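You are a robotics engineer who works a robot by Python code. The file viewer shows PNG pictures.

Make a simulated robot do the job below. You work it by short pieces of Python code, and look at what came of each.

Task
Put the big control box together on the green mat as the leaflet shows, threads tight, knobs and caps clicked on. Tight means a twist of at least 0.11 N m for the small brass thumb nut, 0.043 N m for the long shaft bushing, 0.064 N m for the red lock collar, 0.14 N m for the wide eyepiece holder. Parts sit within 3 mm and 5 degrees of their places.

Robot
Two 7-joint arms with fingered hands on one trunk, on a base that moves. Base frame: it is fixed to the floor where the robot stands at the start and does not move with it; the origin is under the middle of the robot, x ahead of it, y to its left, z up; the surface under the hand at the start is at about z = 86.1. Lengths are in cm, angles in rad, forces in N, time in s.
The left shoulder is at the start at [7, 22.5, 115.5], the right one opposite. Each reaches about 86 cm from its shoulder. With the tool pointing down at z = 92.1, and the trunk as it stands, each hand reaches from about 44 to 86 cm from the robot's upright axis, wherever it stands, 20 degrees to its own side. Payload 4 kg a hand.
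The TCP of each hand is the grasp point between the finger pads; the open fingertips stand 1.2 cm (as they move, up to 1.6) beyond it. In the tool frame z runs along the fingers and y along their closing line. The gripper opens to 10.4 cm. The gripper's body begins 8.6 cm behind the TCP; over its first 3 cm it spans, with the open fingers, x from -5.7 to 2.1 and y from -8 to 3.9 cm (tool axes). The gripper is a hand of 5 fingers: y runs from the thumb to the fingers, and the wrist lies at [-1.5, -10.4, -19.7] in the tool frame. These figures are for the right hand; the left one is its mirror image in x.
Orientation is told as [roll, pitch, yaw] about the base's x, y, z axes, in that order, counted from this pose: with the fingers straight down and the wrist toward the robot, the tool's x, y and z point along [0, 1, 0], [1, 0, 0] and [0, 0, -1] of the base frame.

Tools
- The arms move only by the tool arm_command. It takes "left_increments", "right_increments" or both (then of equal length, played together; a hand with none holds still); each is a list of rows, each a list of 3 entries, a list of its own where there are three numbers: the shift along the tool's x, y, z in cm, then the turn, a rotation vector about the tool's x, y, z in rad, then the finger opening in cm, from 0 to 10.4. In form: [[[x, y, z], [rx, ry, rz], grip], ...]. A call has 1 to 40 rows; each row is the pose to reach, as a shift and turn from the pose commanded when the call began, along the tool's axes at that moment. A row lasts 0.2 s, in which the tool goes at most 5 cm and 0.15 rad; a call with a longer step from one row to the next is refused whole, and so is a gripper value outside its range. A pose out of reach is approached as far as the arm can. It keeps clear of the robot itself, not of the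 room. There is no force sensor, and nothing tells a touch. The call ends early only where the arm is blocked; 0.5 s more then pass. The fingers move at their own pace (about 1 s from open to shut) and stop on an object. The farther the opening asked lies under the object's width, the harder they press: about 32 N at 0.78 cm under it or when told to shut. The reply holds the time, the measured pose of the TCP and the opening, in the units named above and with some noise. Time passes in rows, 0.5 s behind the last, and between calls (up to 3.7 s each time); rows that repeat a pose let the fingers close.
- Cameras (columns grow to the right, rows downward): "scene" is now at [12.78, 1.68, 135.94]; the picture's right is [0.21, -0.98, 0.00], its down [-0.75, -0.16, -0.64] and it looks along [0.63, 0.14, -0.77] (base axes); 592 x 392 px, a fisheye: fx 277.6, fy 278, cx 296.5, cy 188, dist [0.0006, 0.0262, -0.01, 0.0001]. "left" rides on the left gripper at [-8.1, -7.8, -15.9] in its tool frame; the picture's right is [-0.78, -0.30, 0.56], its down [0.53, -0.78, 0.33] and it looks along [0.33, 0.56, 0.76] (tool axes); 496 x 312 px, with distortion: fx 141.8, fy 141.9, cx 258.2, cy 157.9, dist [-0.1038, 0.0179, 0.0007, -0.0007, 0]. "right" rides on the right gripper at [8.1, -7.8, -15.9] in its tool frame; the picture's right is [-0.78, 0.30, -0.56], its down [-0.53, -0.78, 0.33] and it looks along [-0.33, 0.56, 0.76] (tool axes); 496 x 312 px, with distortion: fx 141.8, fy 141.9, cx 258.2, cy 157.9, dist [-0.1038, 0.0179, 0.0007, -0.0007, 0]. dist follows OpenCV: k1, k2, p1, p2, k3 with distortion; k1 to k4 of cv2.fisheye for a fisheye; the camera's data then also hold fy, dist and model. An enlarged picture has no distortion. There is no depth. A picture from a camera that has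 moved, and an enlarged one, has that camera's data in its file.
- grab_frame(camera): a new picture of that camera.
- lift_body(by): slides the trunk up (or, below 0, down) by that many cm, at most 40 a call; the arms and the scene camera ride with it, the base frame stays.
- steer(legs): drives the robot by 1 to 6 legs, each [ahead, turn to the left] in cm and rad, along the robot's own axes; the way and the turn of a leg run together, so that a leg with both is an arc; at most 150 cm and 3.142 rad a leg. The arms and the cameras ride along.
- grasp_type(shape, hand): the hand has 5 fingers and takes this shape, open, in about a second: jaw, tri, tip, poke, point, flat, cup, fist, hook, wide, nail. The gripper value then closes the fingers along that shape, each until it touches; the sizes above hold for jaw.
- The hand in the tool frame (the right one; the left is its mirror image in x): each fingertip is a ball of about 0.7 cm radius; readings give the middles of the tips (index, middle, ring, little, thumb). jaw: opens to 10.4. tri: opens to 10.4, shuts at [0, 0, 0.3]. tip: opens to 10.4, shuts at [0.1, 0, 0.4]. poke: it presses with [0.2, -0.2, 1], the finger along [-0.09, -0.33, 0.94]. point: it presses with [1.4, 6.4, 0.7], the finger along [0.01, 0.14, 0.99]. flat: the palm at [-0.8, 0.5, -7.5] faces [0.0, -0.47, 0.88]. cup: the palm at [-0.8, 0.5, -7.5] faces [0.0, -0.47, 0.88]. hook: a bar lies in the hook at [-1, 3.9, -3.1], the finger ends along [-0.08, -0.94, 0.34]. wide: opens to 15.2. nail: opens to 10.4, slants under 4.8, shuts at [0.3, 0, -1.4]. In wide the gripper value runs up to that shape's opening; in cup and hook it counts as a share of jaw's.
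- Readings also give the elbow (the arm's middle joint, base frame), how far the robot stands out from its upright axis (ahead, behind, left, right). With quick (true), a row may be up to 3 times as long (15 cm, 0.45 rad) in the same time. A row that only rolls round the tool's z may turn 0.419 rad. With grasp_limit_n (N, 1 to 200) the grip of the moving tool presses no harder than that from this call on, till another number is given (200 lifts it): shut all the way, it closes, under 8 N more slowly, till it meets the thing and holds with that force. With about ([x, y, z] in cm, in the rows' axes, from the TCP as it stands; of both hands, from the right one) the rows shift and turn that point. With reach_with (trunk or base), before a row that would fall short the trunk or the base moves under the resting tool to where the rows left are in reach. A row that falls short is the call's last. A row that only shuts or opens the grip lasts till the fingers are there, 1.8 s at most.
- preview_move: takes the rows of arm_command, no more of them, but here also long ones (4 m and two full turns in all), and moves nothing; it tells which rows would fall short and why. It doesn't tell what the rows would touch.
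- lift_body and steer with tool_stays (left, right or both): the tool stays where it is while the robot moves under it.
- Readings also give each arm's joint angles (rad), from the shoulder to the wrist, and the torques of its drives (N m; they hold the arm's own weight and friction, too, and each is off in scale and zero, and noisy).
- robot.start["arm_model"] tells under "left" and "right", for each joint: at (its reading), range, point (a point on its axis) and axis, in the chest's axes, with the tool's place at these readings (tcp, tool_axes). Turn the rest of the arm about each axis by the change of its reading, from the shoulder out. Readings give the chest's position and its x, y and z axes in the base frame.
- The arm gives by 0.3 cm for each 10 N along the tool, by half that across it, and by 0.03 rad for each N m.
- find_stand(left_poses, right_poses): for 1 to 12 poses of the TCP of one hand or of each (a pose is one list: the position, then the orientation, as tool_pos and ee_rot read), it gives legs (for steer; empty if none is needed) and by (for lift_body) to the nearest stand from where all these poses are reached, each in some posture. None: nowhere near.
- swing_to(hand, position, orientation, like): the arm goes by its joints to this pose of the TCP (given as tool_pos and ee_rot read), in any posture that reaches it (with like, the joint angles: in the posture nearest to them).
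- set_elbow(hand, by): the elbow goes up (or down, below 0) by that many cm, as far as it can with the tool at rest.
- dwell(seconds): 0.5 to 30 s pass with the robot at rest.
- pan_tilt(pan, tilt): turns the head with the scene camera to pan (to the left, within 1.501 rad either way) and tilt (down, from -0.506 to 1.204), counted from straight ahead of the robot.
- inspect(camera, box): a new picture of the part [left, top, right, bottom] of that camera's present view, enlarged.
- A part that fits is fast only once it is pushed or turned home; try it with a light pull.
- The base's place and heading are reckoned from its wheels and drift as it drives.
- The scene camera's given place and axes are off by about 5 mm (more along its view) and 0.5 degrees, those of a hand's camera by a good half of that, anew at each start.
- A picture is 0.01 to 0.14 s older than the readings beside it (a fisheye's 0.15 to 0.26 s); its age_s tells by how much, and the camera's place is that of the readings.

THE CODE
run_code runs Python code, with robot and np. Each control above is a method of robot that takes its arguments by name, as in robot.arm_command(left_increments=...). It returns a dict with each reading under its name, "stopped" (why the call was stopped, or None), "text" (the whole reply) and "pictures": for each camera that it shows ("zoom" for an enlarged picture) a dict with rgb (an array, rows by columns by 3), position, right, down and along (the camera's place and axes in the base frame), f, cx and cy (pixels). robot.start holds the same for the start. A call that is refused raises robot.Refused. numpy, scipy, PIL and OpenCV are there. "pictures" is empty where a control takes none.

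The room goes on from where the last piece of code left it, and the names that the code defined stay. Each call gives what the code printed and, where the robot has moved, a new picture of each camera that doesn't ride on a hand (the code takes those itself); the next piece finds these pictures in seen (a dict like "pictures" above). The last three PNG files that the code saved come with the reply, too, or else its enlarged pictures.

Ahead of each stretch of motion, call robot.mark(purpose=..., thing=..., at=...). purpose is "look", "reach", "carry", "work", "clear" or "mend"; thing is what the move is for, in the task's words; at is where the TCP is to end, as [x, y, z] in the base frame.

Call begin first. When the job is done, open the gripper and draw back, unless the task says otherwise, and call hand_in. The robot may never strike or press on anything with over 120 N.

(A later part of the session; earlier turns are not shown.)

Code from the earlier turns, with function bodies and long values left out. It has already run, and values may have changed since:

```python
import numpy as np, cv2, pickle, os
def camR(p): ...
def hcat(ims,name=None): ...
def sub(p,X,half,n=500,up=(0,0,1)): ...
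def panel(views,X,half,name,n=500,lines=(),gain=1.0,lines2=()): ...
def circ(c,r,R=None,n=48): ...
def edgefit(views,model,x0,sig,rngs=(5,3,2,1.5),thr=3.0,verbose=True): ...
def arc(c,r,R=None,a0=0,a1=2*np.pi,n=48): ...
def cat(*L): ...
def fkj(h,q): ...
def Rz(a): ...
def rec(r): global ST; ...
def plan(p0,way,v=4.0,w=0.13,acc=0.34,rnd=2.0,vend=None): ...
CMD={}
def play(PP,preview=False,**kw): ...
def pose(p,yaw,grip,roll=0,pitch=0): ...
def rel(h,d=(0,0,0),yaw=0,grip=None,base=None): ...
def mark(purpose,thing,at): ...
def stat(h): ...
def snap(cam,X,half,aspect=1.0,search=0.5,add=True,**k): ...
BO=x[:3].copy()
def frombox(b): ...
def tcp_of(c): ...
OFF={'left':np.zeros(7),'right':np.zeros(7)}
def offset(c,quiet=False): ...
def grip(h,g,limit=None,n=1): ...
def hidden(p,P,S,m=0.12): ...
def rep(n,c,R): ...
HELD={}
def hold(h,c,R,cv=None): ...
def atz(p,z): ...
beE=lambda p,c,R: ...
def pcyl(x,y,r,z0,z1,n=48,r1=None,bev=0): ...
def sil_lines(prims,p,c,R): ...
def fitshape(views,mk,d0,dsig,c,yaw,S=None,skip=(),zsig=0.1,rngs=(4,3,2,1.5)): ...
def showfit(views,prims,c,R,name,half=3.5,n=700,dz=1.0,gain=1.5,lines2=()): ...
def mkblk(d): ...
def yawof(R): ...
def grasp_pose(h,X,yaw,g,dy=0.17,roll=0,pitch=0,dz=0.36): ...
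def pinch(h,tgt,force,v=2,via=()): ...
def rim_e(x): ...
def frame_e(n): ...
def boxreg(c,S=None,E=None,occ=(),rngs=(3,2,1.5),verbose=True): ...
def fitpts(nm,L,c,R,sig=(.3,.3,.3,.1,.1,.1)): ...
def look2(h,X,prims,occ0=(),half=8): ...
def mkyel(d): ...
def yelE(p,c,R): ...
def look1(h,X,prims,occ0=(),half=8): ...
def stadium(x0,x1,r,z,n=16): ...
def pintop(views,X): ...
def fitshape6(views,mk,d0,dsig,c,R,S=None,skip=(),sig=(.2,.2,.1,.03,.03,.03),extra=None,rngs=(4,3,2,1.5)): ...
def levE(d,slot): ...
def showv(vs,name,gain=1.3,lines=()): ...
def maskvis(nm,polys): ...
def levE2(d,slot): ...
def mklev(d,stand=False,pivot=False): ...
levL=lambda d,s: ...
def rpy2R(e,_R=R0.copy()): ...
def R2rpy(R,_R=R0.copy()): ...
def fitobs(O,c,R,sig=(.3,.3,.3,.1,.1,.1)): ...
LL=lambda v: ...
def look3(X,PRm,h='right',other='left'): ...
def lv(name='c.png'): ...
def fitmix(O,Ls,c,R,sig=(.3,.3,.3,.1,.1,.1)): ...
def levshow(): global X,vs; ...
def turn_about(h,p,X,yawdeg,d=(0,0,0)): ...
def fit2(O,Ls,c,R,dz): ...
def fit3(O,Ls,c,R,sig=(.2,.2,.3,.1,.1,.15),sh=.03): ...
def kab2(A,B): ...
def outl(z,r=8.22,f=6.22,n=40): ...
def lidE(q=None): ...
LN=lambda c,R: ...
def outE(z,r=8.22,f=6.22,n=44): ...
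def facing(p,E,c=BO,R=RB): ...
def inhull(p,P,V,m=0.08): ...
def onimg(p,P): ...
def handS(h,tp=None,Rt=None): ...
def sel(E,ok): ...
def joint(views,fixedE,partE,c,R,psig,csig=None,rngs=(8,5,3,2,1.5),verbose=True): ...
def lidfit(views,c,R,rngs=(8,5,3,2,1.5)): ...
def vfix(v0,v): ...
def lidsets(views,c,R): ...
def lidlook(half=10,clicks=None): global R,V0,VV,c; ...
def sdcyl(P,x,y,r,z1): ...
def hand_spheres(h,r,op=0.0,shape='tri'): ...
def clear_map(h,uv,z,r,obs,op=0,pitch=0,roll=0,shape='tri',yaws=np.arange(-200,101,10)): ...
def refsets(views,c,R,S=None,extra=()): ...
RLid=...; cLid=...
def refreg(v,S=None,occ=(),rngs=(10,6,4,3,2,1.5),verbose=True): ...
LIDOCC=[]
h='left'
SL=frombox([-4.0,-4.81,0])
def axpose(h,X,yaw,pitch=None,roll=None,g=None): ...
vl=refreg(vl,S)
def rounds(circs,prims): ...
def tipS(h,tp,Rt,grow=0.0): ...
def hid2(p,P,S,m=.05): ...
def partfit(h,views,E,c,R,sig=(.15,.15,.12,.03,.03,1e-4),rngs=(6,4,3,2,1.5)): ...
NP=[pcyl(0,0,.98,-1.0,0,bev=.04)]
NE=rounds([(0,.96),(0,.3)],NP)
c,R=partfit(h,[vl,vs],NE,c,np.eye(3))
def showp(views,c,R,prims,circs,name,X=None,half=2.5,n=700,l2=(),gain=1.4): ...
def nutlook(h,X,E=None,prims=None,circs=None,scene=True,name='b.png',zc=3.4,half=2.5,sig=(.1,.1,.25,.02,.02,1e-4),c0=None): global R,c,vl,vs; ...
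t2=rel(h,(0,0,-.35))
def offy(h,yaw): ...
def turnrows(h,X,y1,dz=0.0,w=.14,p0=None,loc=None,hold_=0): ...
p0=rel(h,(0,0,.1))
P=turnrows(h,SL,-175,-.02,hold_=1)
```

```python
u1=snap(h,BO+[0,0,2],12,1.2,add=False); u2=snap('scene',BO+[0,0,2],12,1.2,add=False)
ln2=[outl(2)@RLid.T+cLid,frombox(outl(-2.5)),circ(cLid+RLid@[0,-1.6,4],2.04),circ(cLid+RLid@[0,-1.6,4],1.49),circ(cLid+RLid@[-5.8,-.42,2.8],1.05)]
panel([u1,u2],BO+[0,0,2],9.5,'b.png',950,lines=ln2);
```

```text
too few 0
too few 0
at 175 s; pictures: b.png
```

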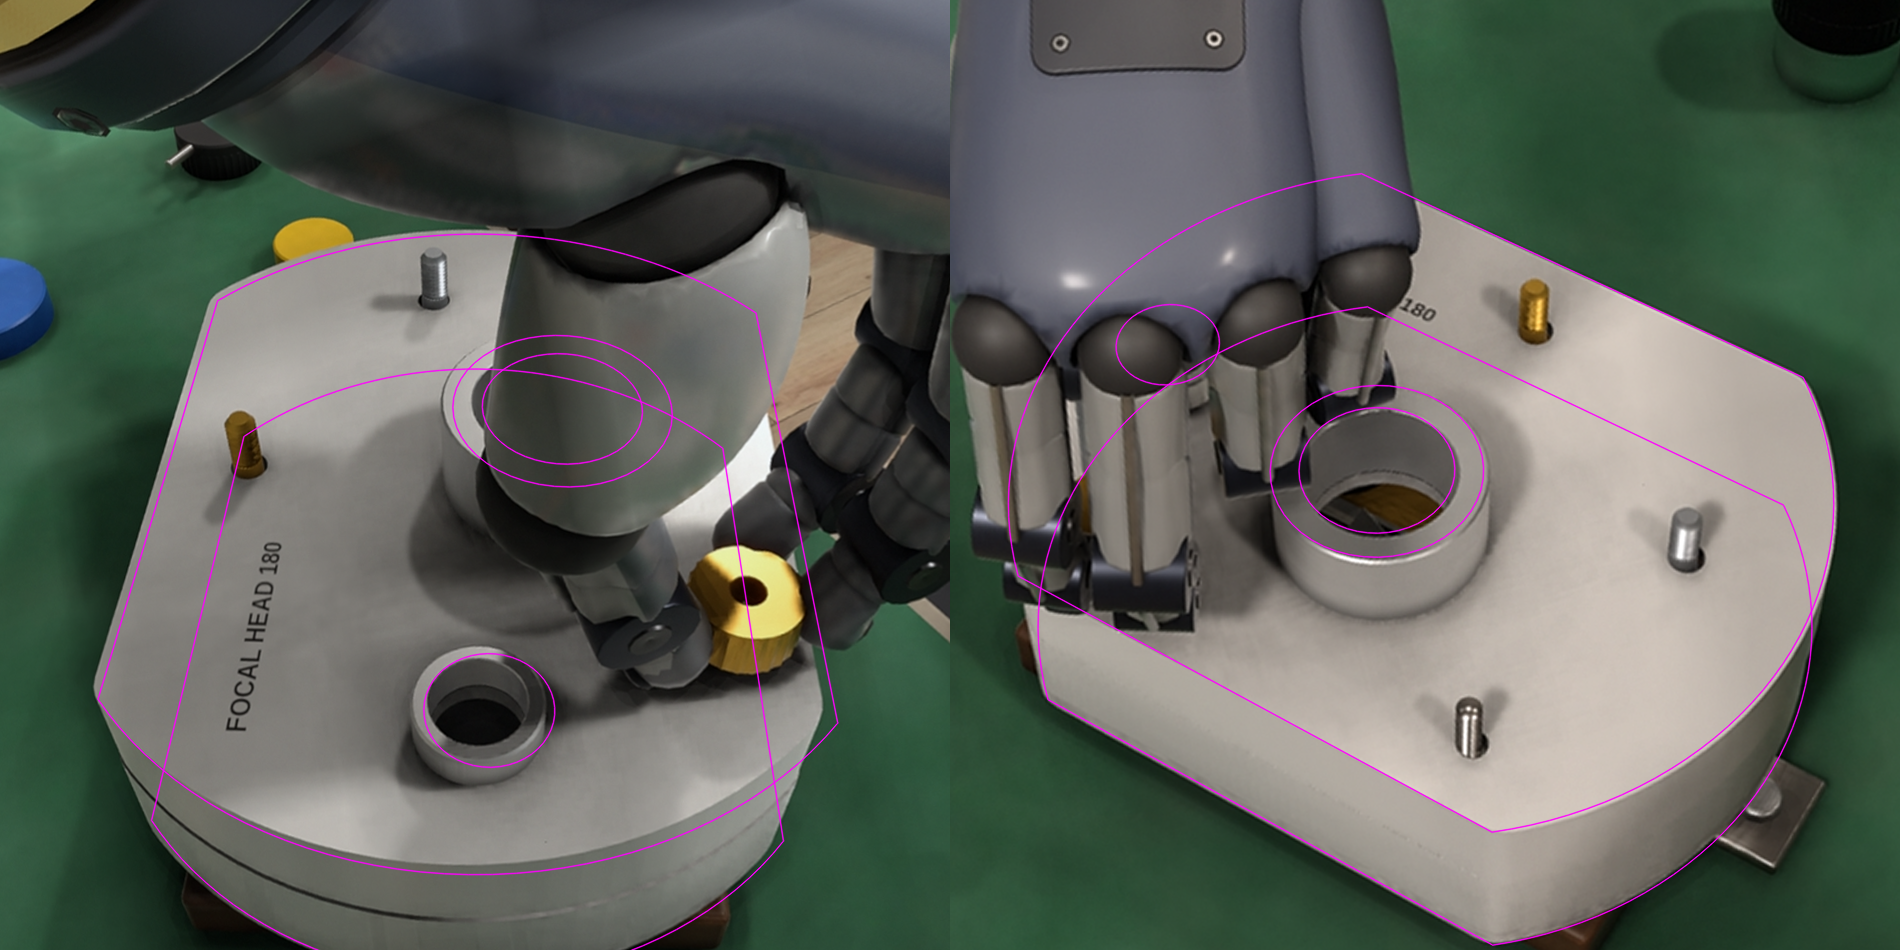

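```python
u2=snap('scene',BO+[2,6,0],24,1.4,add=False); u3=snap('right',BO+[0,0,2],12,1.2,add=False)
def relid(views,h=None,c=None,R=None):
    S=None if h is None else handS(h); c=cLid if c is None else c; R=RLid if R is None else R
    F,Pp=refsets(views,c,R,S)
    if S is not None: F=[sel(f,~hidden(p,f[0],S)) for f,p in zip(F,views)]
    for i,p in enumerate(views):
        for V in LIDOCC: F[i]=sel(F[i],~inhull(p,F[i][0],V)); Pp[i]=sel(Pp[i],~inhull(p,Pp[i][0]@R.T+c,V))
    cs=[np.r_[[.02]*3,[.0003]*3] if v.get('obs') and len(v['obs'])>8 else np.r_[[.08]*3,[.0008]*3] for v in views]
    return joint(views,F,Pp,c,R,(.15,.15,.05,.005,.005,.02),csig=cs,rngs=(7,5,3,2,1.5))
c_,R_,VV=relid([u2,u3],'left'); rep('lid',c_,R_)
c_,R_,VV=relid(VV+[u1],'left',c_,R_); rep('lid',c_,R_)
ln2=[outl(2)@R_.T+c_,frombox(outl(-2.5)),circ(c_+R_@[0,-1.6,4],2.04),circ(c_+R_@[0,-1.6,4],1.49),circ(c_+R_@[-5.8,-.42,2.8],1.05)]
panel(VV,BO+[0,0,1],9.5,'b.png',660,lines=ln2);
hcat([panel([VV[2]],frombox([-8,2,0]),2,None,600,gain=1.3),panel([VV[1]],frombox([5,6.2,0]),2,None,600,gain=1.3),panel([VV[0]],frombox([5,-6.2,0]),2,None,600,gain=1.3)],'c.png')
```

```text
scene 31 features 7 near; dx [ 0.08 -0.04 -0.03] mrad [-0.3  0.6 -0.6] median px 0.1
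too few 0
  fit: [('195/212', 0.09), ('125/127', 0.14)]
  cams [([-0.02, -0.0, 0.07], [0.0, 0.1, -0.0]), ([-0.08, -0.01, 0.01], [-0.2, -0.5, -0.0])]
lid box pos [0.08 0.01 0.03] yaw 0.06 lean (u,v) deg [-0.06  0.01]
  fit: [('196/213', 0.08), ('126/128', 0.14), ('153/162', 0.14)]
  cams [([-0.0, -0.0, 0.01], [0.0, 0.1, -0.0]), ([-0.01, 0.0, 0.01], [-0.5, -0.2, -0.3]), ([-0.19, 0.07, 0.05], [1.2, -1.1, 3.8])]
lid box pos [0.09 0.01 0.03] yaw 0.03 lean (u,v) deg [-0.12 -0.01]
at 175 s; pictures: b.png, c.png
```

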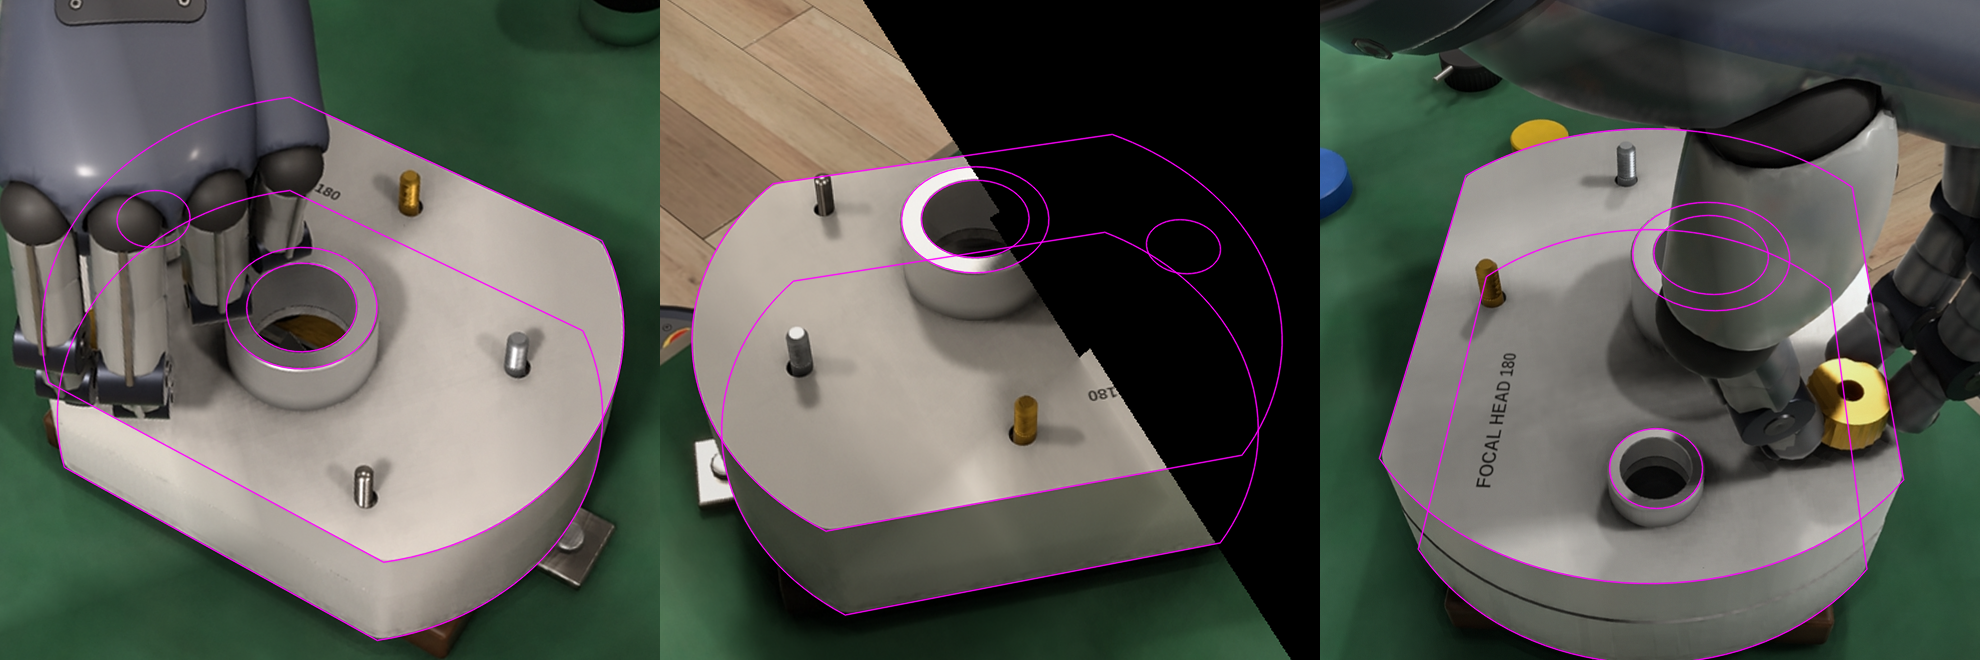

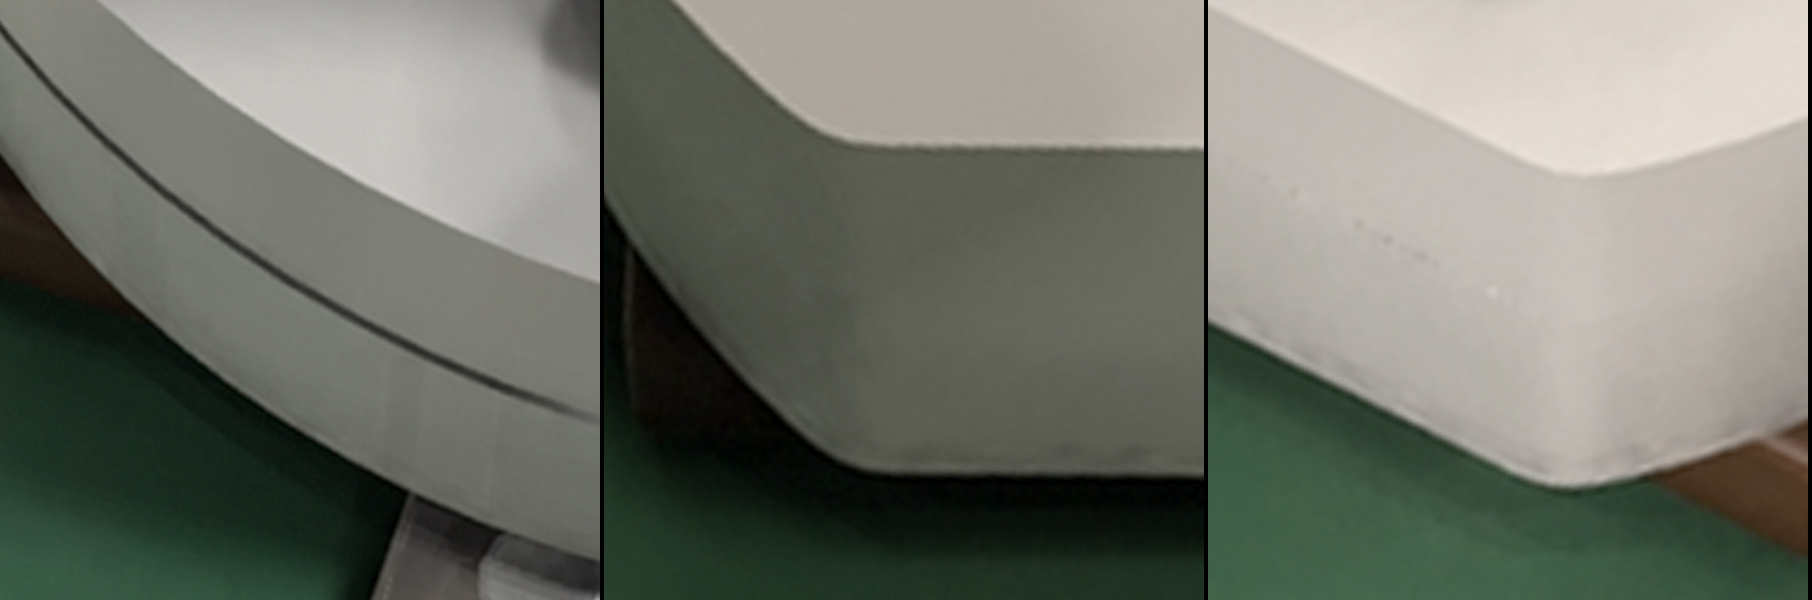

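```python
cLid,RLid=c_,R_; vl=VV[2]; offset(vl)
c,R=partfit(h,[vl],NE,frombox([-4,-4.81,3.65]),np.eye(3),(.02,.02,.2,.005,.005,1e-4)); rep('nut',c,R)
c,R=partfit(h,[vl],NE,c,np.eye(3),(.01,.01,.2,.005,.005,1e-4)); rep('nut',c,R)
print('in tool',tcp_of(vl)[1].T@(c-tcp_of(vl)[0]))
showp([vl],c,R,NP,[(0,.96),(0,.3)],'b.png',SL+[0,0,3.4],l2=[circ(SL+[0,0,3.35],.15)])
```

```text
left seen-cmd [ 0.23 -0.15  0.14] [0.2  0.04 0.23]  raw-cmd [ 0.37 -0.21  0.11] [ 0.27 -0.03  0.  ]
  fit: [('40/51', 0.24)]
nut box pos [-4.01 -4.81  3.7 ] yaw 115.39 lean (u,v) deg [0.12 0.06]
  fit: [('41/51', 0.24)]
nut box pos [-4.01 -4.81  3.7 ] yaw 115.39 lean (u,v) deg [0.13 0.05]
in tool [-0.1   0.02 -0.04]
at 175 s; pictures: b.png
```

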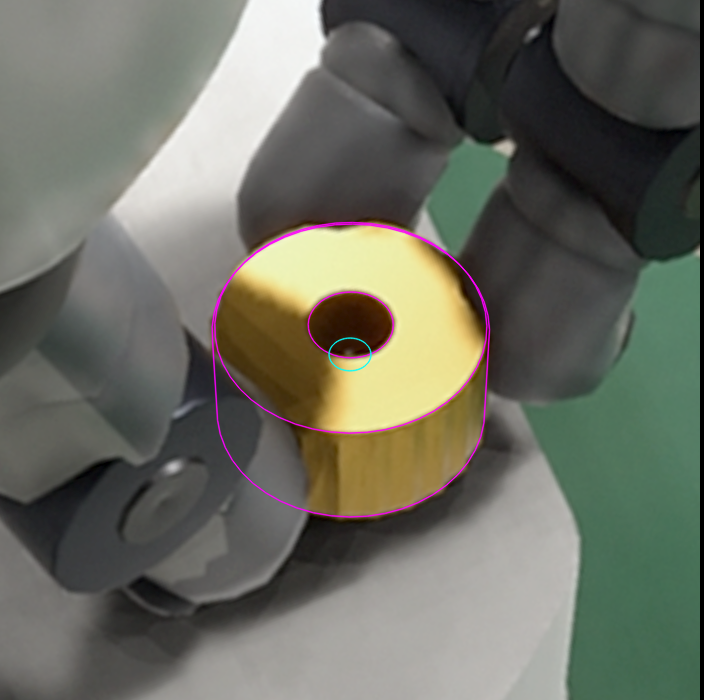

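```python
hold(h,c,R,vl); pA=CMD[h].copy()
t=rel(h,(0,0,.45)); play({h:np.array([t,t,t])}); stat(h)
nutlook(h,SL,scene=False,sig=(.02,.02,.25,.005,.005,1e-4))
```

```text
left t 176.1 pos [44.71, 13.5, 93.8] rot [0.002, -0.085, -3.053] gap 1.04 | cmd [44.69 13.74 94.09] [   0.   -5. -175.] 0.0
   q [1.611, 0.136, -1.721, 1.255, 2.255, -1.874, -2.15] tips [[-0.94, 1.18, 0.28], [0.95, 1.02, 0.4], [2.52, -0.43, -6.49], [3.69, -0.61, -7.11], [-0.04, -1.51, 0.37]] chest [2.94, 0.45, 115.21]
too few 0
  fit: [('151/163', 0.14)]
  cams [([-0.02, 0.02, -0.01], [-1.1, -0.5, 0.6])]
  reg left [ 0.    0.13 -0.09] [-1.4 -0.6  2.1]
left seen-cmd [ 0.24 -0.16 -0.22] [0.18 0.03 0.19]  raw-cmd [ 0.21 -0.25 -0.13] [0.1  0.01 0.08]
pred [-4.01 -4.8   3.79]
  fit: [('51/58', 0.19)]
fit box pos [-4.02 -4.81  3.71] yaw 115.35 lean (u,v) deg [ 0.31 -0.05]
torq [27.75, 0.81, 11.16, -0.65, 1.08, -0.65, 0.1]
at 176 s; pictures: scene, b.png
```

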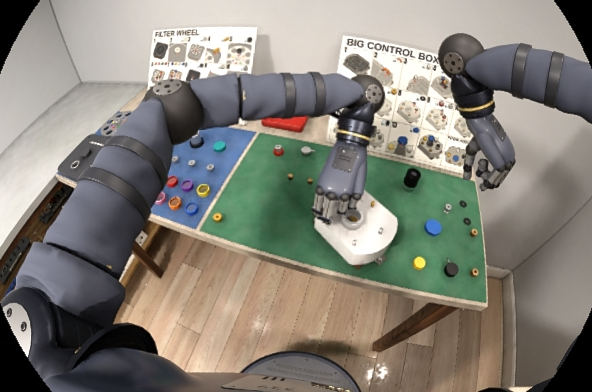

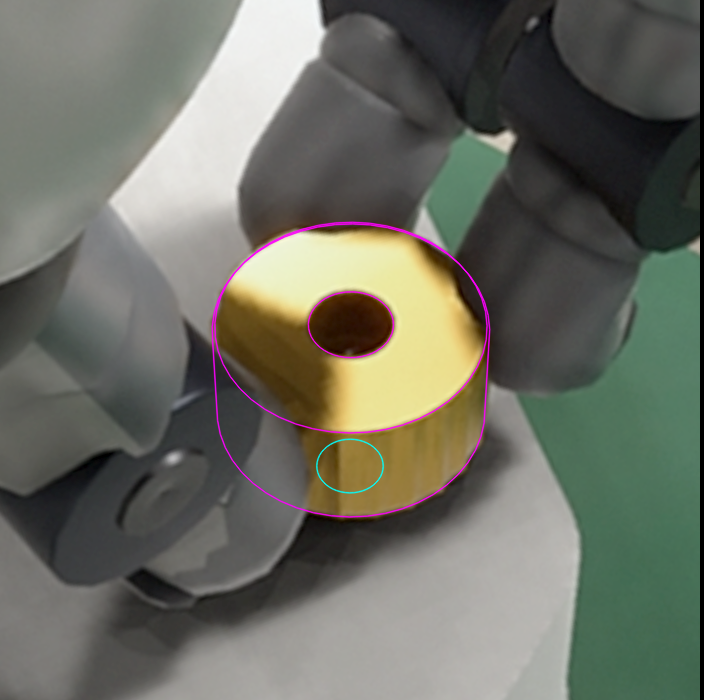

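```python
def axcmd(h,X,ztip,yaw,g,loc=None):
    """upright hand with the gripped axis through X and the finger tips at height ztip (box z)"""
    loc=np.array([-.08 if h=='left' else .08,0,0]) if loc is None else np.array(loc)
    p=pose([X[0],X[1],BO[2]+ztip+.35+.06],yaw,g); p[:3]-=rpy2R(p[3:6])@loc+offy(h,yaw); return p
def rolls(p0,y1,w=.34):
    Y=plan(np.r_[0,0,0,0,0,p0[5],0],[np.r_[0,0,0,0,0,np.radians(y1),0]],w=w,acc=.5)[:,5]
    P=np.array([p0]*len(Y)); P[:,5]=Y; return P
def midcmd(h,X,ztip,y0,y1,g,loc=None):
    p=np.mean([axcmd(h,X,ztip,y,g,loc) for y in np.linspace(y0,y1,5)],0); p[5]=np.radians(y0); return p
def stroke(h,y1,force,w=.34):
    p=CMD[h].copy(); p[6]=0; play({h:np.vstack([p,rolls(p,y1,w)])},grasp_limit_n=force)
    t=np.array(ST[h+'_fingertips']); print('  t',ST['time_s'],'tq',ST[h+'_joint torques'][3:],'tips',t[[0,1,4]].tolist(),'yaw err',round(np.degrees((ST[h+'_ee_rot'][2]-CMD[h][5]+np.pi)%(2*np.pi)-np.pi),2))
def back(h,y0,g,dz=0.0,w=.38):
    p=CMD[h].copy(); p[6]=g; q=p.copy(); q[2]+=dz
    play({h:np.vstack([p]+([q] if dz else [])+[rolls(q,y0,w)])})
Y0,Y1=70,-33
g=midcmd(h,SL,3.7-.42,Y0,Y1,2.5); print(g)
p=CMD[h].copy(); p[6]=2.6
mark('work','thumb nut',g)
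mid=atz(g,g[2]+1.3); a1=mid.copy(); a1[5]=np.radians(-150); a1[4]=p[4]*.7; a2=mid.copy(); a2[5]=np.radians(20)
P=plan(p,[a1,a2,g],w=.145,rnd=4); P[:,6]=2.6
play({h:np.vstack([p,P])}); stat(h)
stroke(h,Y1,15)
nutlook(h,SL,scene=False,sig=(.02,.02,.25,.005,.005,1e-4),c0=frombox([-4,-4.81,3.68]))
```

```text
[44.67 13.94 93.81  0.    0.    1.22  2.5 ]
left t 184.0 pos [44.76, 14.0, 93.69] rot [-0.002, -0.001, 1.221] gap 2.74 | cmd [44.67 13.94 93.81] [ 0.  0. 70.] 2.6
   q [1.936, 0.058, -1.967, 1.888, 1.541, -1.702, 2.704] tips [[-0.86, 1.95, 0.39], [0.91, 2.02, 0.42], [2.53, -0.73, -5.57], [3.6, -0.78, -6.21], [-0.08, -2.08, 0.27]] chest [3.02, 0.43, 115.58]
  t 186.9 tq [-0.73, -0.24, 0.11, 0.08] tips [[-0.95, 1.21, 0.41], [0.91, 1.03, 0.39], [0.01, -1.56, 0.2]] yaw err -0.0
left 7 features 2 near; dx [-0.02 -0.04  0.08] mrad [1.2 1.9 0. ] median px 0.16
  fit: [('174/223', 0.15)]
  cams [([0.02, 0.03, 0.01], [-1.0, 0.7, -0.9])]
  reg left [0.03 0.06 0.04] [-1.   0.9 -1. ]
left seen-cmd [ 0.14 -0.24  0.01] [-0.1  -0.12 -0.07]  raw-cmd [ 0.18 -0.25 -0.08] [-0.02 -0.25 -0.02]
pred [-3.88 -4.89  3.74]
  fit: [('41/55', 0.4)]
fit box pos [-4.05 -4.75  3.59] yaw 115.39 lean (u,v) deg [-0.35  0.48]
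torq [19.3, -0.38, 9.2, -0.73, -0.24, 0.11, 0.08]
at 187 s; pictures: scene, b.png
```

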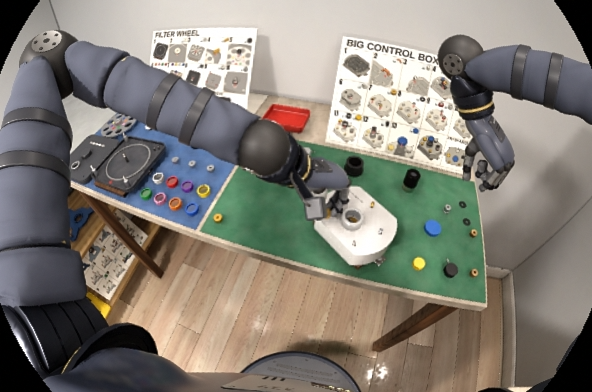

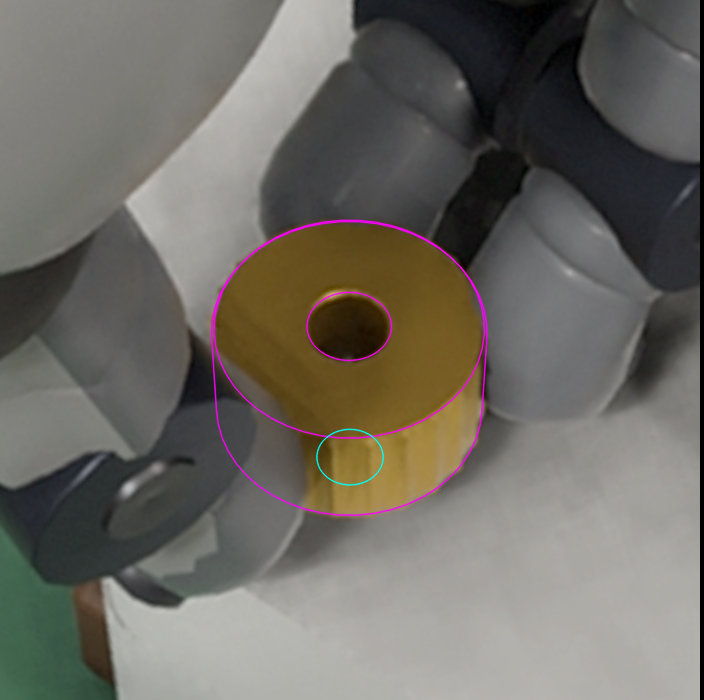

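```python
def zaxis(h,X,z0,circs,v=None,verbose=False):
    if v is None:
        v=snap(h,BO+[0,0,2],12,1.2,add=False); S=handS(h,*tcp_of(v)); v=refreg(v,S,[pcyl(X[0],X[1],1.3,X[2]+2,X[2]+z0)],verbose=verbose)
    tp,Rt=tcp_of(v); S1=tipS(h,tp,Rt); E=cat(*[arc([0,0,z],r,None,n=int(max(16,36*r))) for z,r in circs]); E=sel(E,~hid2(v,E[0]+X+[0,0,z0],S1)); rt=camR(sub(v,X,1,10))[:,0]
    x=edgefit([v],lambda x,i,p:[e+X+[0,0,x[0]]+rt*x[1] for e in E],[z0,0],[.3,.1],rngs=(7,4,3,2,1.5),verbose=False)
    a=offset(v,quiet=True); print('  height %.3f side %.2f'%tuple(x),'off',a[:3].round(2),'yaw give %.2f'%np.degrees(a[5])); return x[0],v
NC=[(0,.3),(-.03,.97)]
zn,vl=zaxis(h,SL,3.68,NC,vl)
import io,contextlib
def quiet(f,*a,**k):
    with contextlib.redirect_stdout(io.StringIO()): return f(*a,**k)
_snap=snap
def snap(*a,**k): return quiet(_snap,*a,**k)
for i in range(3):
    back(h,Y0,2.6,dz=-.03); stroke(h,Y1,15); zn,vl=zaxis(h,SL,zn-.02,NC)
    if abs(ST[h+'_joint torques'][6]-.06)>.1: break
showp([vl],SL+[0,0,zn],np.eye(3),NP,NC,'b.png',SL+[0,0,3.4])
```

```text
height 3.704 side 0.01 off [ 0.14 -0.24  0.01] yaw give -0.07
  t 193.0 tq [-1.06, -0.23, 0.13, 0.05] tips [[-0.81, 1.3, 0.52], [0.93, 1.06, 0.48], [-0.05, -1.48, 0.28]] yaw err 0.11
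  height 3.683 side 0.00 off [ 0.12 -0.19 -0.02] yaw give 0.17
  t 198.2 tq [-0.21, -0.18, 0.66, 0.1] tips [[-0.9, 1.2, 0.47], [0.85, 1.05, 0.35], [-0.07, -1.4, 0.35]] yaw err -0.23
  height 3.654 side 0.01 off [ 0.12 -0.16  0.03] yaw give -0.32
  t 203.9 tq [-0.49, -0.44, 0.58, 0.09] tips [[-0.96, 1.29, 0.31], [0.9, 1.11, 0.33], [0.0, -1.38, 0.18]] yaw err 0.11
  height 3.627 side 0.01 off [ 0.15 -0.12  0.05] yaw give 0.05
at 204 s; pictures: scene, b.png
```

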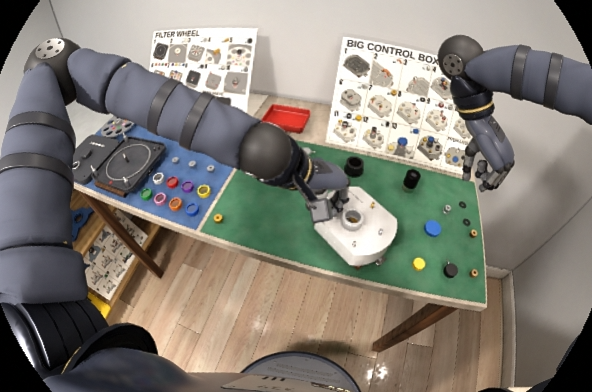

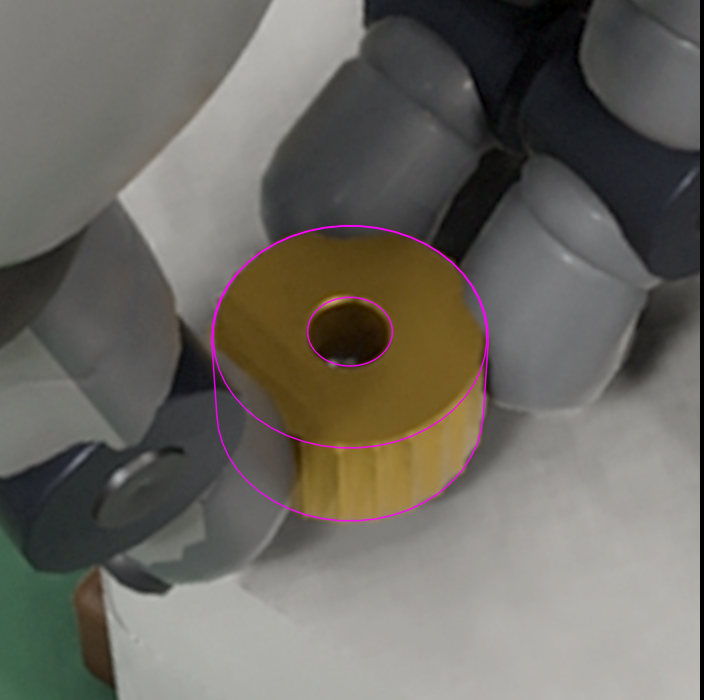

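```python
def cycle(h,y0,y1,g,force,dz=0.0,w=.34,wb=.38,pre=True):
    p=CMD[h].copy(); e=np.r_[0,0,0,0,0,.004,0]; R_=[]
    if pre:
        a=p+e; a[6]=g; a[2]+=dz; R_=[a,a]+list(rolls(a,y0,wb)); R_[-1][6]=0
    else: a=p+e; a[6]=0; R_=[a]
    q=R_[-1].copy(); R_+=[q,q]+list(rolls(q,y1,w))
    play({h:np.array(R_)},grasp_limit_n=force)
    t=np.array(ST[h+'_fingertips']); print('  t',ST['time_s'],'tq',ST[h+'_joint torques'][3:],'tips',t[[0,1,4]].tolist())
Y0,Y1=72,-35
CMD_=midcmd(h,SL,3.2,Y0,Y1,0); print(CMD_[:3],CMD[h][:3])
for i in range(9):
    cycle(h,Y0,Y1,2.6,15,dz=-.04 if i<2 else -.027); z1,vl=zaxis(h,SL,zn-.025,NC); dzn=zn-z1; zn=z1
    if abs(ST[h+'_joint torques'][6]-.07)>.1 or dzn<.008: break
showp([vl],SL+[0,0,zn],np.eye(3),NP,NC,'b.png',SL+[0,0,3.4])
```

```text
[44.67 13.94 93.73] [44.67 13.94 93.72]
  t 207.8 tq [-1.59, -0.49, 0.13, 0.09] tips [[-0.89, 1.32, 0.44], [0.9, 1.11, 0.33], [-0.07, -1.51, 0.31]]
  height 3.596 side 0.01 off [ 0.15 -0.17  0.09] yaw give -0.13
  t 211.7 tq [0.1, -0.07, 0.54, 0.08] tips [[-1.05, 1.19, 0.48], [0.96, 1.06, 0.29], [-0.04, -1.35, 0.26]]
  height 3.616 side 0.01 off [ 0.15 -0.15  0.08] yaw give -0.21
at 212 s; pictures: scene, b.png
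```

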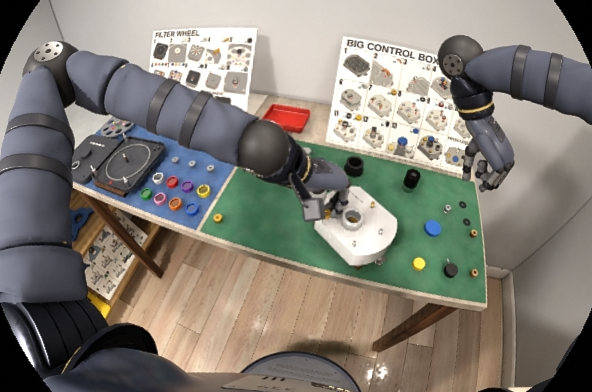

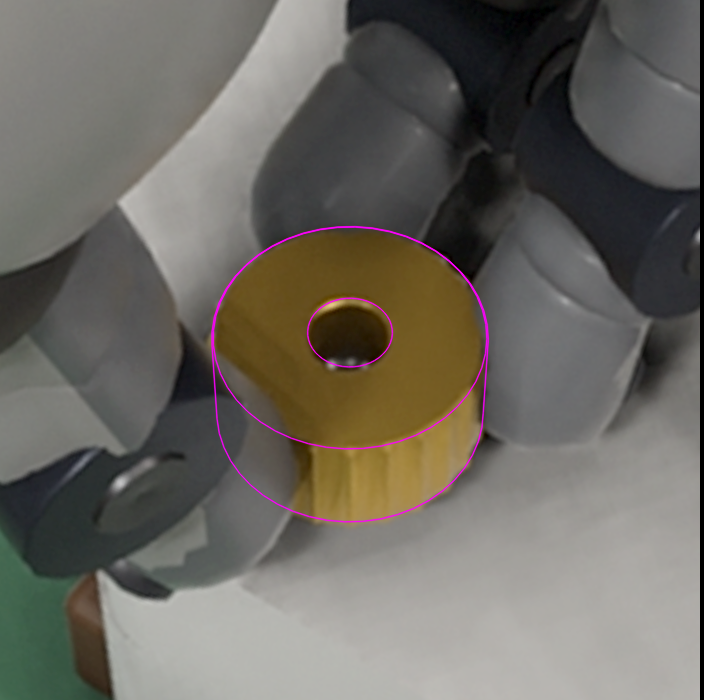

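```python
HZ=[3.627,3.596,3.58]
for i in range(6):
    cycle(h,Y0,Y1,2.6,15,dz=-.03); zn,vl=zaxis(h,SL,HZ[-1]-.025,NC); HZ.append(zn)
    if abs(ST[h+'_joint torques'][6]-.08)>.09 or HZ[-4]-HZ[-1]<.03: break
showp([vl],SL+[0,0,zn],np.eye(3),NP,NC,'b.png',SL+[0,0,3.4])
```

```text
t 215.8 tq [0.85, -0.02, 0.58, 0.14] tips [[-0.94, 1.32, 0.37], [0.82, 1.01, 0.42], [-0.04, -1.35, 0.26]]
  height 3.530 side 0.00 off [ 0.19 -0.11  0.05] yaw give -0.17
  t 219.6 tq [0.14, -0.12, 0.7, 0.11] tips [[-0.87, 1.26, 0.42], [0.94, 0.98, 0.29], [-0.04, -1.35, 0.26]]
  height 3.591 side -0.03 off [ 0.2  -0.12  0.04] yaw give -0.25
at 220 s; pictures: scene, b.png
```

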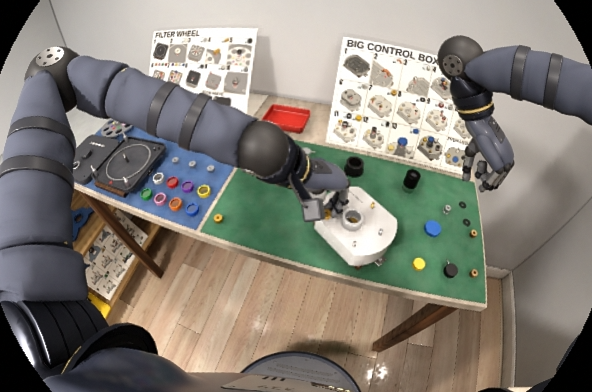

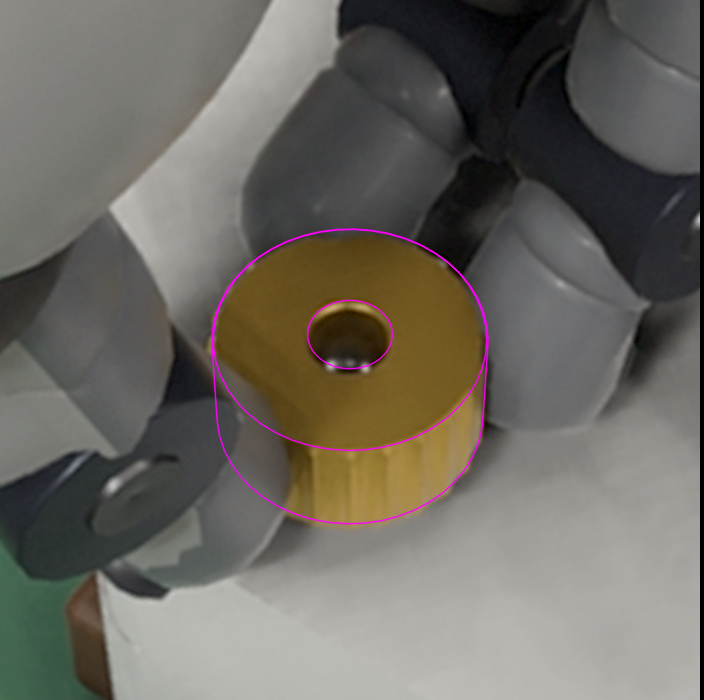

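```python
def zaxis(h,X,z0,circs,v=None,verbose=False):
    if v is None:
        v=snap(h,BO+[0,0,2],12,1.2,add=False); S=handS(h,*tcp_of(v)); v=refreg(v,S,[pcyl(X[0],X[1],1.3,X[2]+2,X[2]+z0)],verbose=verbose)
    tp,Rt=tcp_of(v); S1=tipS(h,tp,Rt,.1); a0=np.arctan2(*(v['position']-X)[1::-1])
    E=cat(*[arc([0,0,z],r,None,a0-1.1,a0+1.1,int(max(12,24*r))) for z,r in circs]); E=sel(E,~hid2(v,E[0]+X+[0,0,z0],S1))
    x=edgefit([v],lambda x,i,p:[e+X+[0,0,x[0]] for e in E],[z0],[.3],rngs=(6,4,3,2,1.5),verbose=False)
    a=offset(v,quiet=True); print('  height %.3f'%x[0],'off',a[:3].round(2),'yaw give %.2f'%np.degrees(a[5])); return x[0],v
NC=[(0,.3),(-.02,.97),(-1.0,.97)]
zn,vl=zaxis(h,SL,3.55,NC,vl); HZ=[zn]; ims=[]
for i in range(4):
    cycle(h,Y0,Y1,2.6,15,dz=-.028); zn,vl=zaxis(h,SL,HZ[-1]-.025,NC); HZ.append(zn)
    ims.append(panel([vl],SL+[0,0,3.4],1.8,None,480,gain=1.4,lines=[circ(SL+[0,0,3.4],.3)]))
    if abs(ST[h+'_joint torques'][6]-.1)>.1: break
hcat(ims,'b.png')
```

```text
height 3.588 off [ 0.2  -0.12  0.04] yaw give -0.25
  t 223.5 tq [-0.04, -0.45, 0.88, 0.13] tips [[-0.97, 1.2, 0.37], [0.94, 1.03, 0.33], [0.12, -1.35, 0.28]]
  height 3.567 off [ 0.19 -0.11  0.04] yaw give -0.16
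  t 228.0 tq [-0.01, -0.09, -0.02, 0.05] tips [[-0.98, 1.12, 0.53], [0.88, 1.24, 0.38], [0.12, -1.35, 0.28]]
  height 3.534 off [ 0.11 -0.2   0.03] yaw give 0.04
  t 231.9 tq [2.12, 0.43, 0.47, 0.08] tips [[-0.89, 1.22, 0.49], [0.97, 0.76, 0.24], [0.0, -1.47, 0.27]]
  height 3.379 off [ 0.31 -0.18 -0.11] yaw give 0.01
  t 235.7 tq [1.96, 0.45, 0.43, 0.09] tips [[-0.97, 1.16, 0.45], [0.84, 0.91, 0.27], [0.0, -1.47, 0.27]]
  height 3.363 off [ 0.31 -0.12 -0.13] yaw give -0.52
at 236 s; pictures: scene, b.png
```

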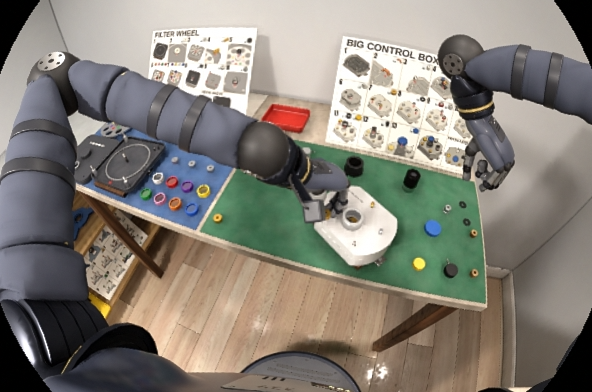

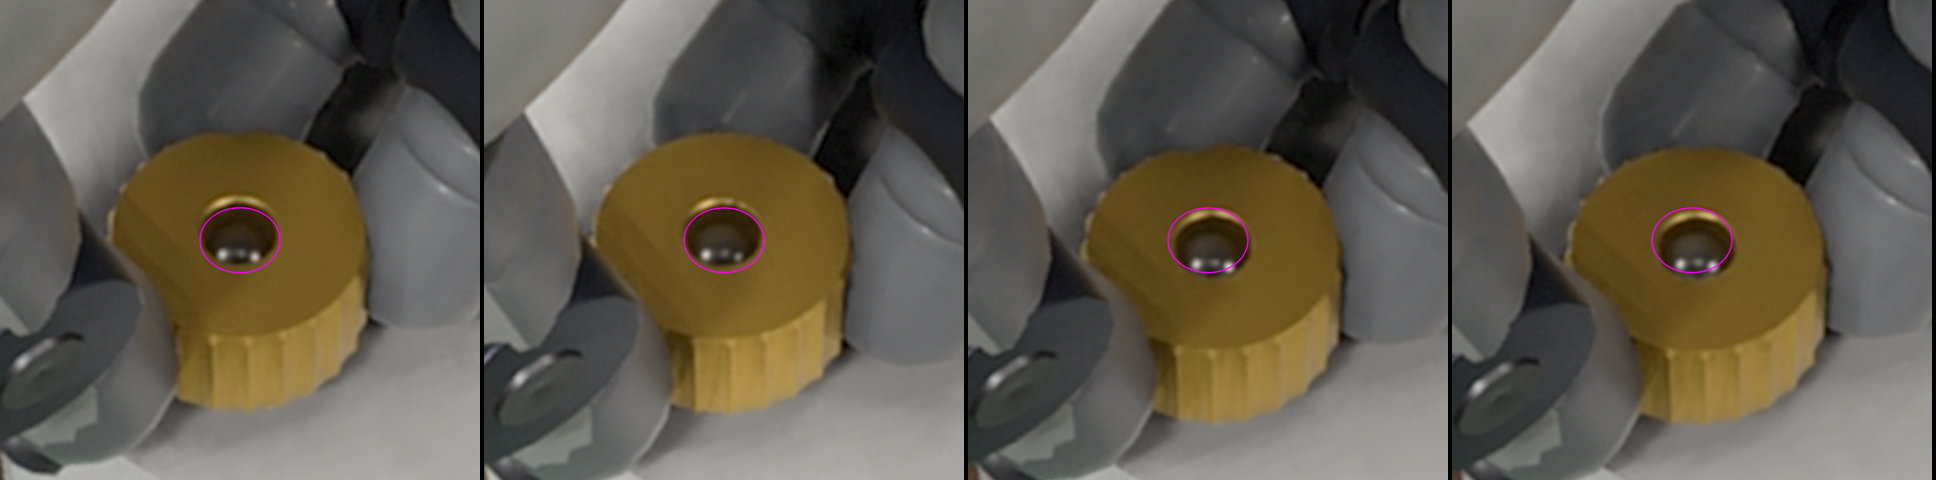

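```python
def relook(h):
    global cLid,RLid
    o='right' if h=='left' else 'left'
    u1=snap(h,BO+[0,0,2],12,1.2,add=False); u2=snap('scene',BO+[2,6,0],24,1.4,add=False); u3=snap(o,BO+[0,0,2],12,1.2,add=False)
    c_,R_,VV=quiet(relid,[u2,u3],h); c_,R_,VV=relid(VV+[u1],h,c_,R_); rep('lid',c_,R_); cLid,RLid=c_,R_
    return VV
VV=relook(h); vl=VV[2]
zn,vl=zaxis(h,SL,3.45,NC,vl)
hcat([panel([v],SL+[0,0,3.0],2.2,None,800,gain=1.5,lines=[circ(SL+[0,0,zn],.3),circ(SL+[0,0,zn-1],.98)],lines2=[circ(SL+[0,0,3.35],.15),circ(SL+[0,0,2.02],.98)]) for v in (vl,VV[0])],'b.png')
```

```text
fit: [('225/246', 0.11), ('126/127', 0.13), ('174/217', 0.16)]
  cams [([-0.01, -0.0, 0.02], [0.0, 0.0, 0.0]), ([-0.0, 0.01, 0.01], [-0.2, -0.1, 0.1]), ([0.05, -0.06, -0.04], [-0.4, -0.0, 0.7])]
lid box pos [0.04 0.09 0.01] yaw 0.05 lean (u,v) deg [-0.06 -0.02]
  height 3.483 off [ 0.3  -0.07 -0.02] yaw give -0.36
at 236 s; pictures: b.png
```

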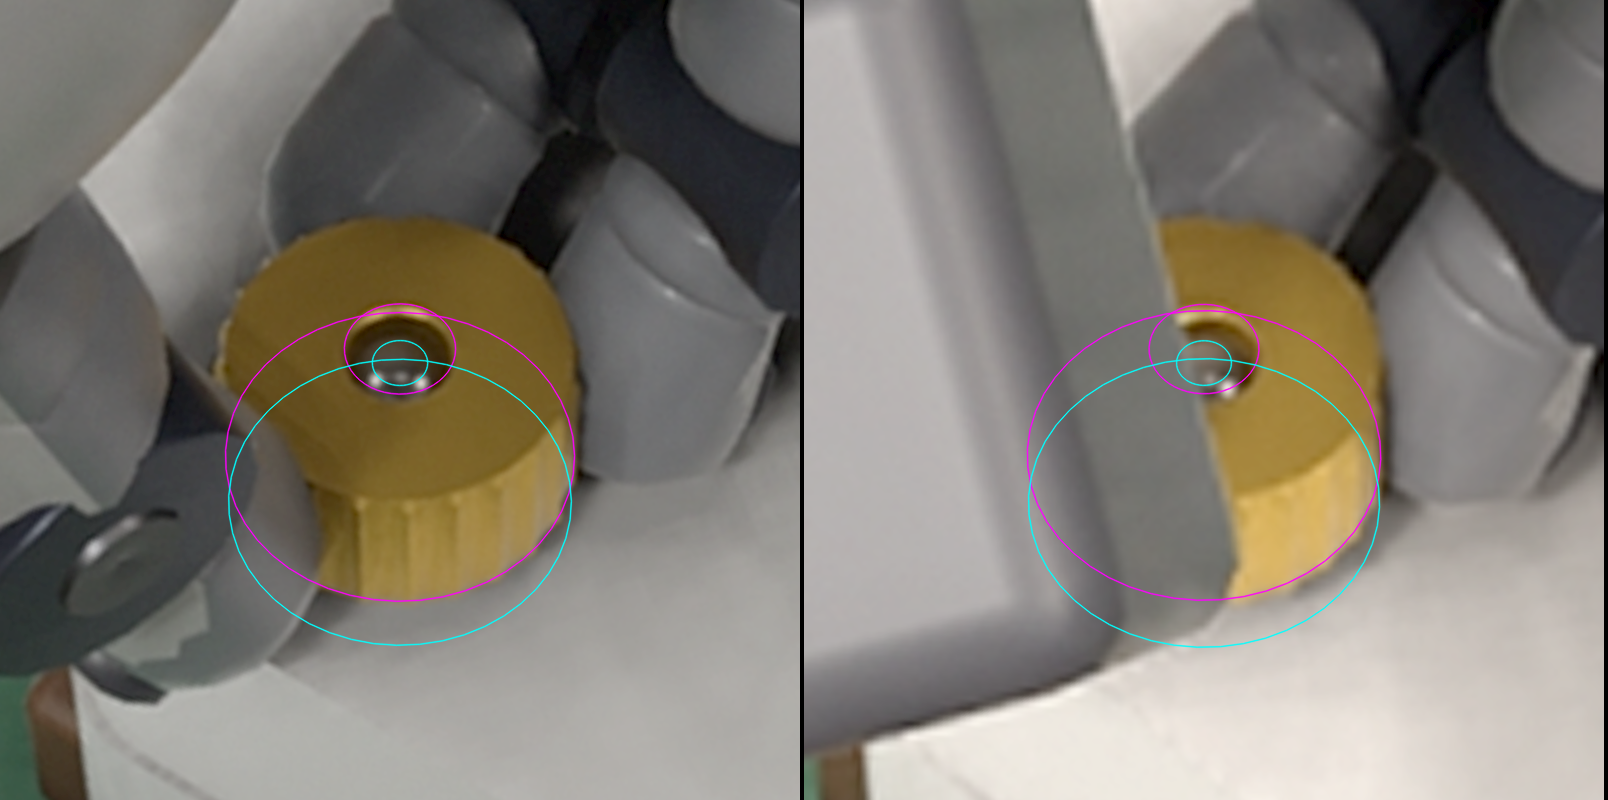

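```python
Y0,Y1=68,-29; ims=[]
for i in range(4):
    cycle(h,Y0,Y1,2.6,15,dz=.05 if i==0 else 0); zn,vl=zaxis(h,SL,zn-.02,NC)
    ims.append(panel([vl],SL+[0,0,3.3],2.0,None,480,gain=1.4,lines=[circ(SL+[0,0,3.4],.3)]))
    t=np.array(ST[h+'_fingertips'])
    if abs(ST[h+'_joint torques'][6]-.08)>.09 or abs(t[4,0])>.2: break
hcat(ims,'b.png')
```

```text
t 239.3 tq [2.9, 0.32, 1.28, 0.15] tips [[-0.89, 1.37, 0.52], [0.92, 0.74, 0.12], [-0.03, -1.37, 0.37]]
  height 3.477 off [ 0.26  0.13 -0.02] yaw give 0.02
  t 243.0 tq [2.94, 0.22, 1.26, 0.16] tips [[-0.97, 1.46, 0.49], [0.85, 0.44, 0.13], [0.24, -1.2, 0.13]]
  height 3.477 off [ 0.34  0.19 -0.01] yaw give 0.12
at 243 s; pictures: scene, b.png
```

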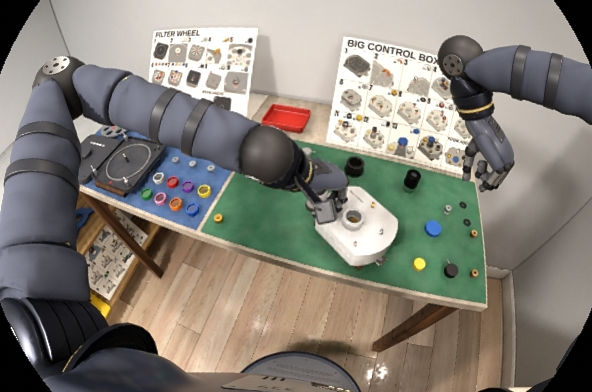

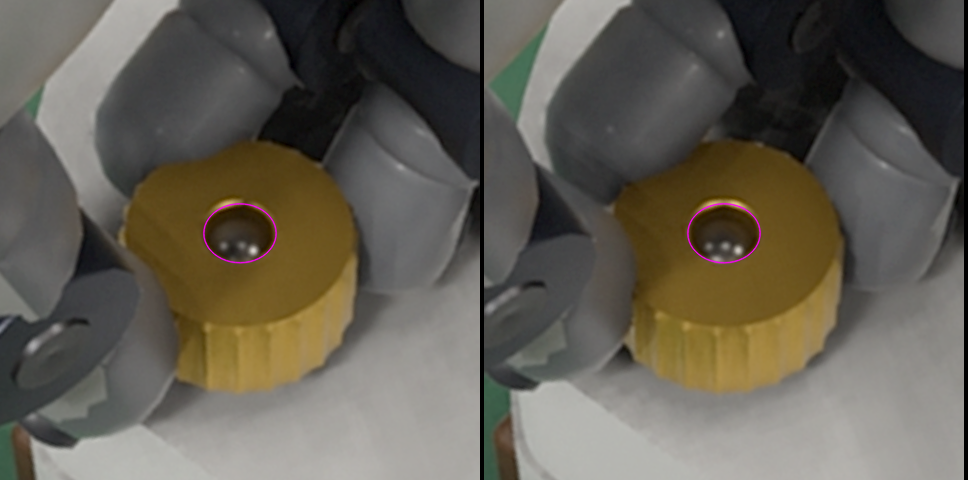

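```python
def wrench(h,s1,s0):
    q=np.array(s1[h+'_joint angles']); p,Rt,J,_=fkj(h,q); J=J.copy(); J[:3]/=100
    Cx=np.array([s1[k] for k in s1 if k.startswith('chest') and 'axis' in k]) if any('chest' in k and 'axis' in k for k in s1) else np.eye(3)
    d=np.array(s1[h+'_joint torques'])-np.array(s0[h+'_joint torques']); sg=np.array([.5,.35,.2,.2,.05,.04,.03])
    A=J.T/sg[:,None]; w=np.linalg.lstsq(A,d/sg,rcond=None)[0]; sd=np.sqrt(np.diag(np.linalg.inv(A.T@A)))
    print('  dtau',d.round(2),'F',w[:3].round(1),'M',w[3:].round(3),'sd',sd.round(2),'J7',J[:,6].round(2)); return w
print([k for k in ST if 'chest' in k])
s1=ST; a1=OFF[h].copy()
grip(h,2.7); stat(h); wrench(h,s1,ST)
zn,vl=zaxis(h,SL,zn,NC); print('give',np.degrees((a1-OFF[h])[3:6]),(a1-OFF[h])[:3])
panel([vl],SL+[0,0,3.0],2.2,'b.png',800,gain=1.5);
```

```text
['chest position', 'chest axes']
left t 244.5 pos [44.59, 13.9, 93.49] rot [0.0, -0.002, -0.509] gap 2.78 | cmd [44.67 13.94 93.52] [  0.   0. -29.] 2.7
   q [1.925, 0.585, -2.039, 2.199, 1.038, -0.787, 1.114] tips [[-0.87, 2.09, 0.39], [0.89, 2.17, 0.46], [2.53, -0.75, -5.58], [3.64, -0.82, -6.26], [0.03, -2.14, 0.25]] chest [2.91, 0.37, 115.6]
  dtau [-0.72 -2.45  2.05  3.86  0.66  1.14  0.06] F [-9.1 -4.4  4.2] M [ 0.59 -0.51  0.26] sd [0.71 1.25 0.82 0.23 0.17 0.1 ] J7 [-0.02 -0.03  0.01 -0.44  0.42  0.79]
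  height 3.473 off [ 0.06 -0.19 -0.  ] yaw give -0.02
give [ 0.11 -0.34  0.14] [ 0.28  0.38 -0.  ]
at 244 s; pictures: scene, b.png
```

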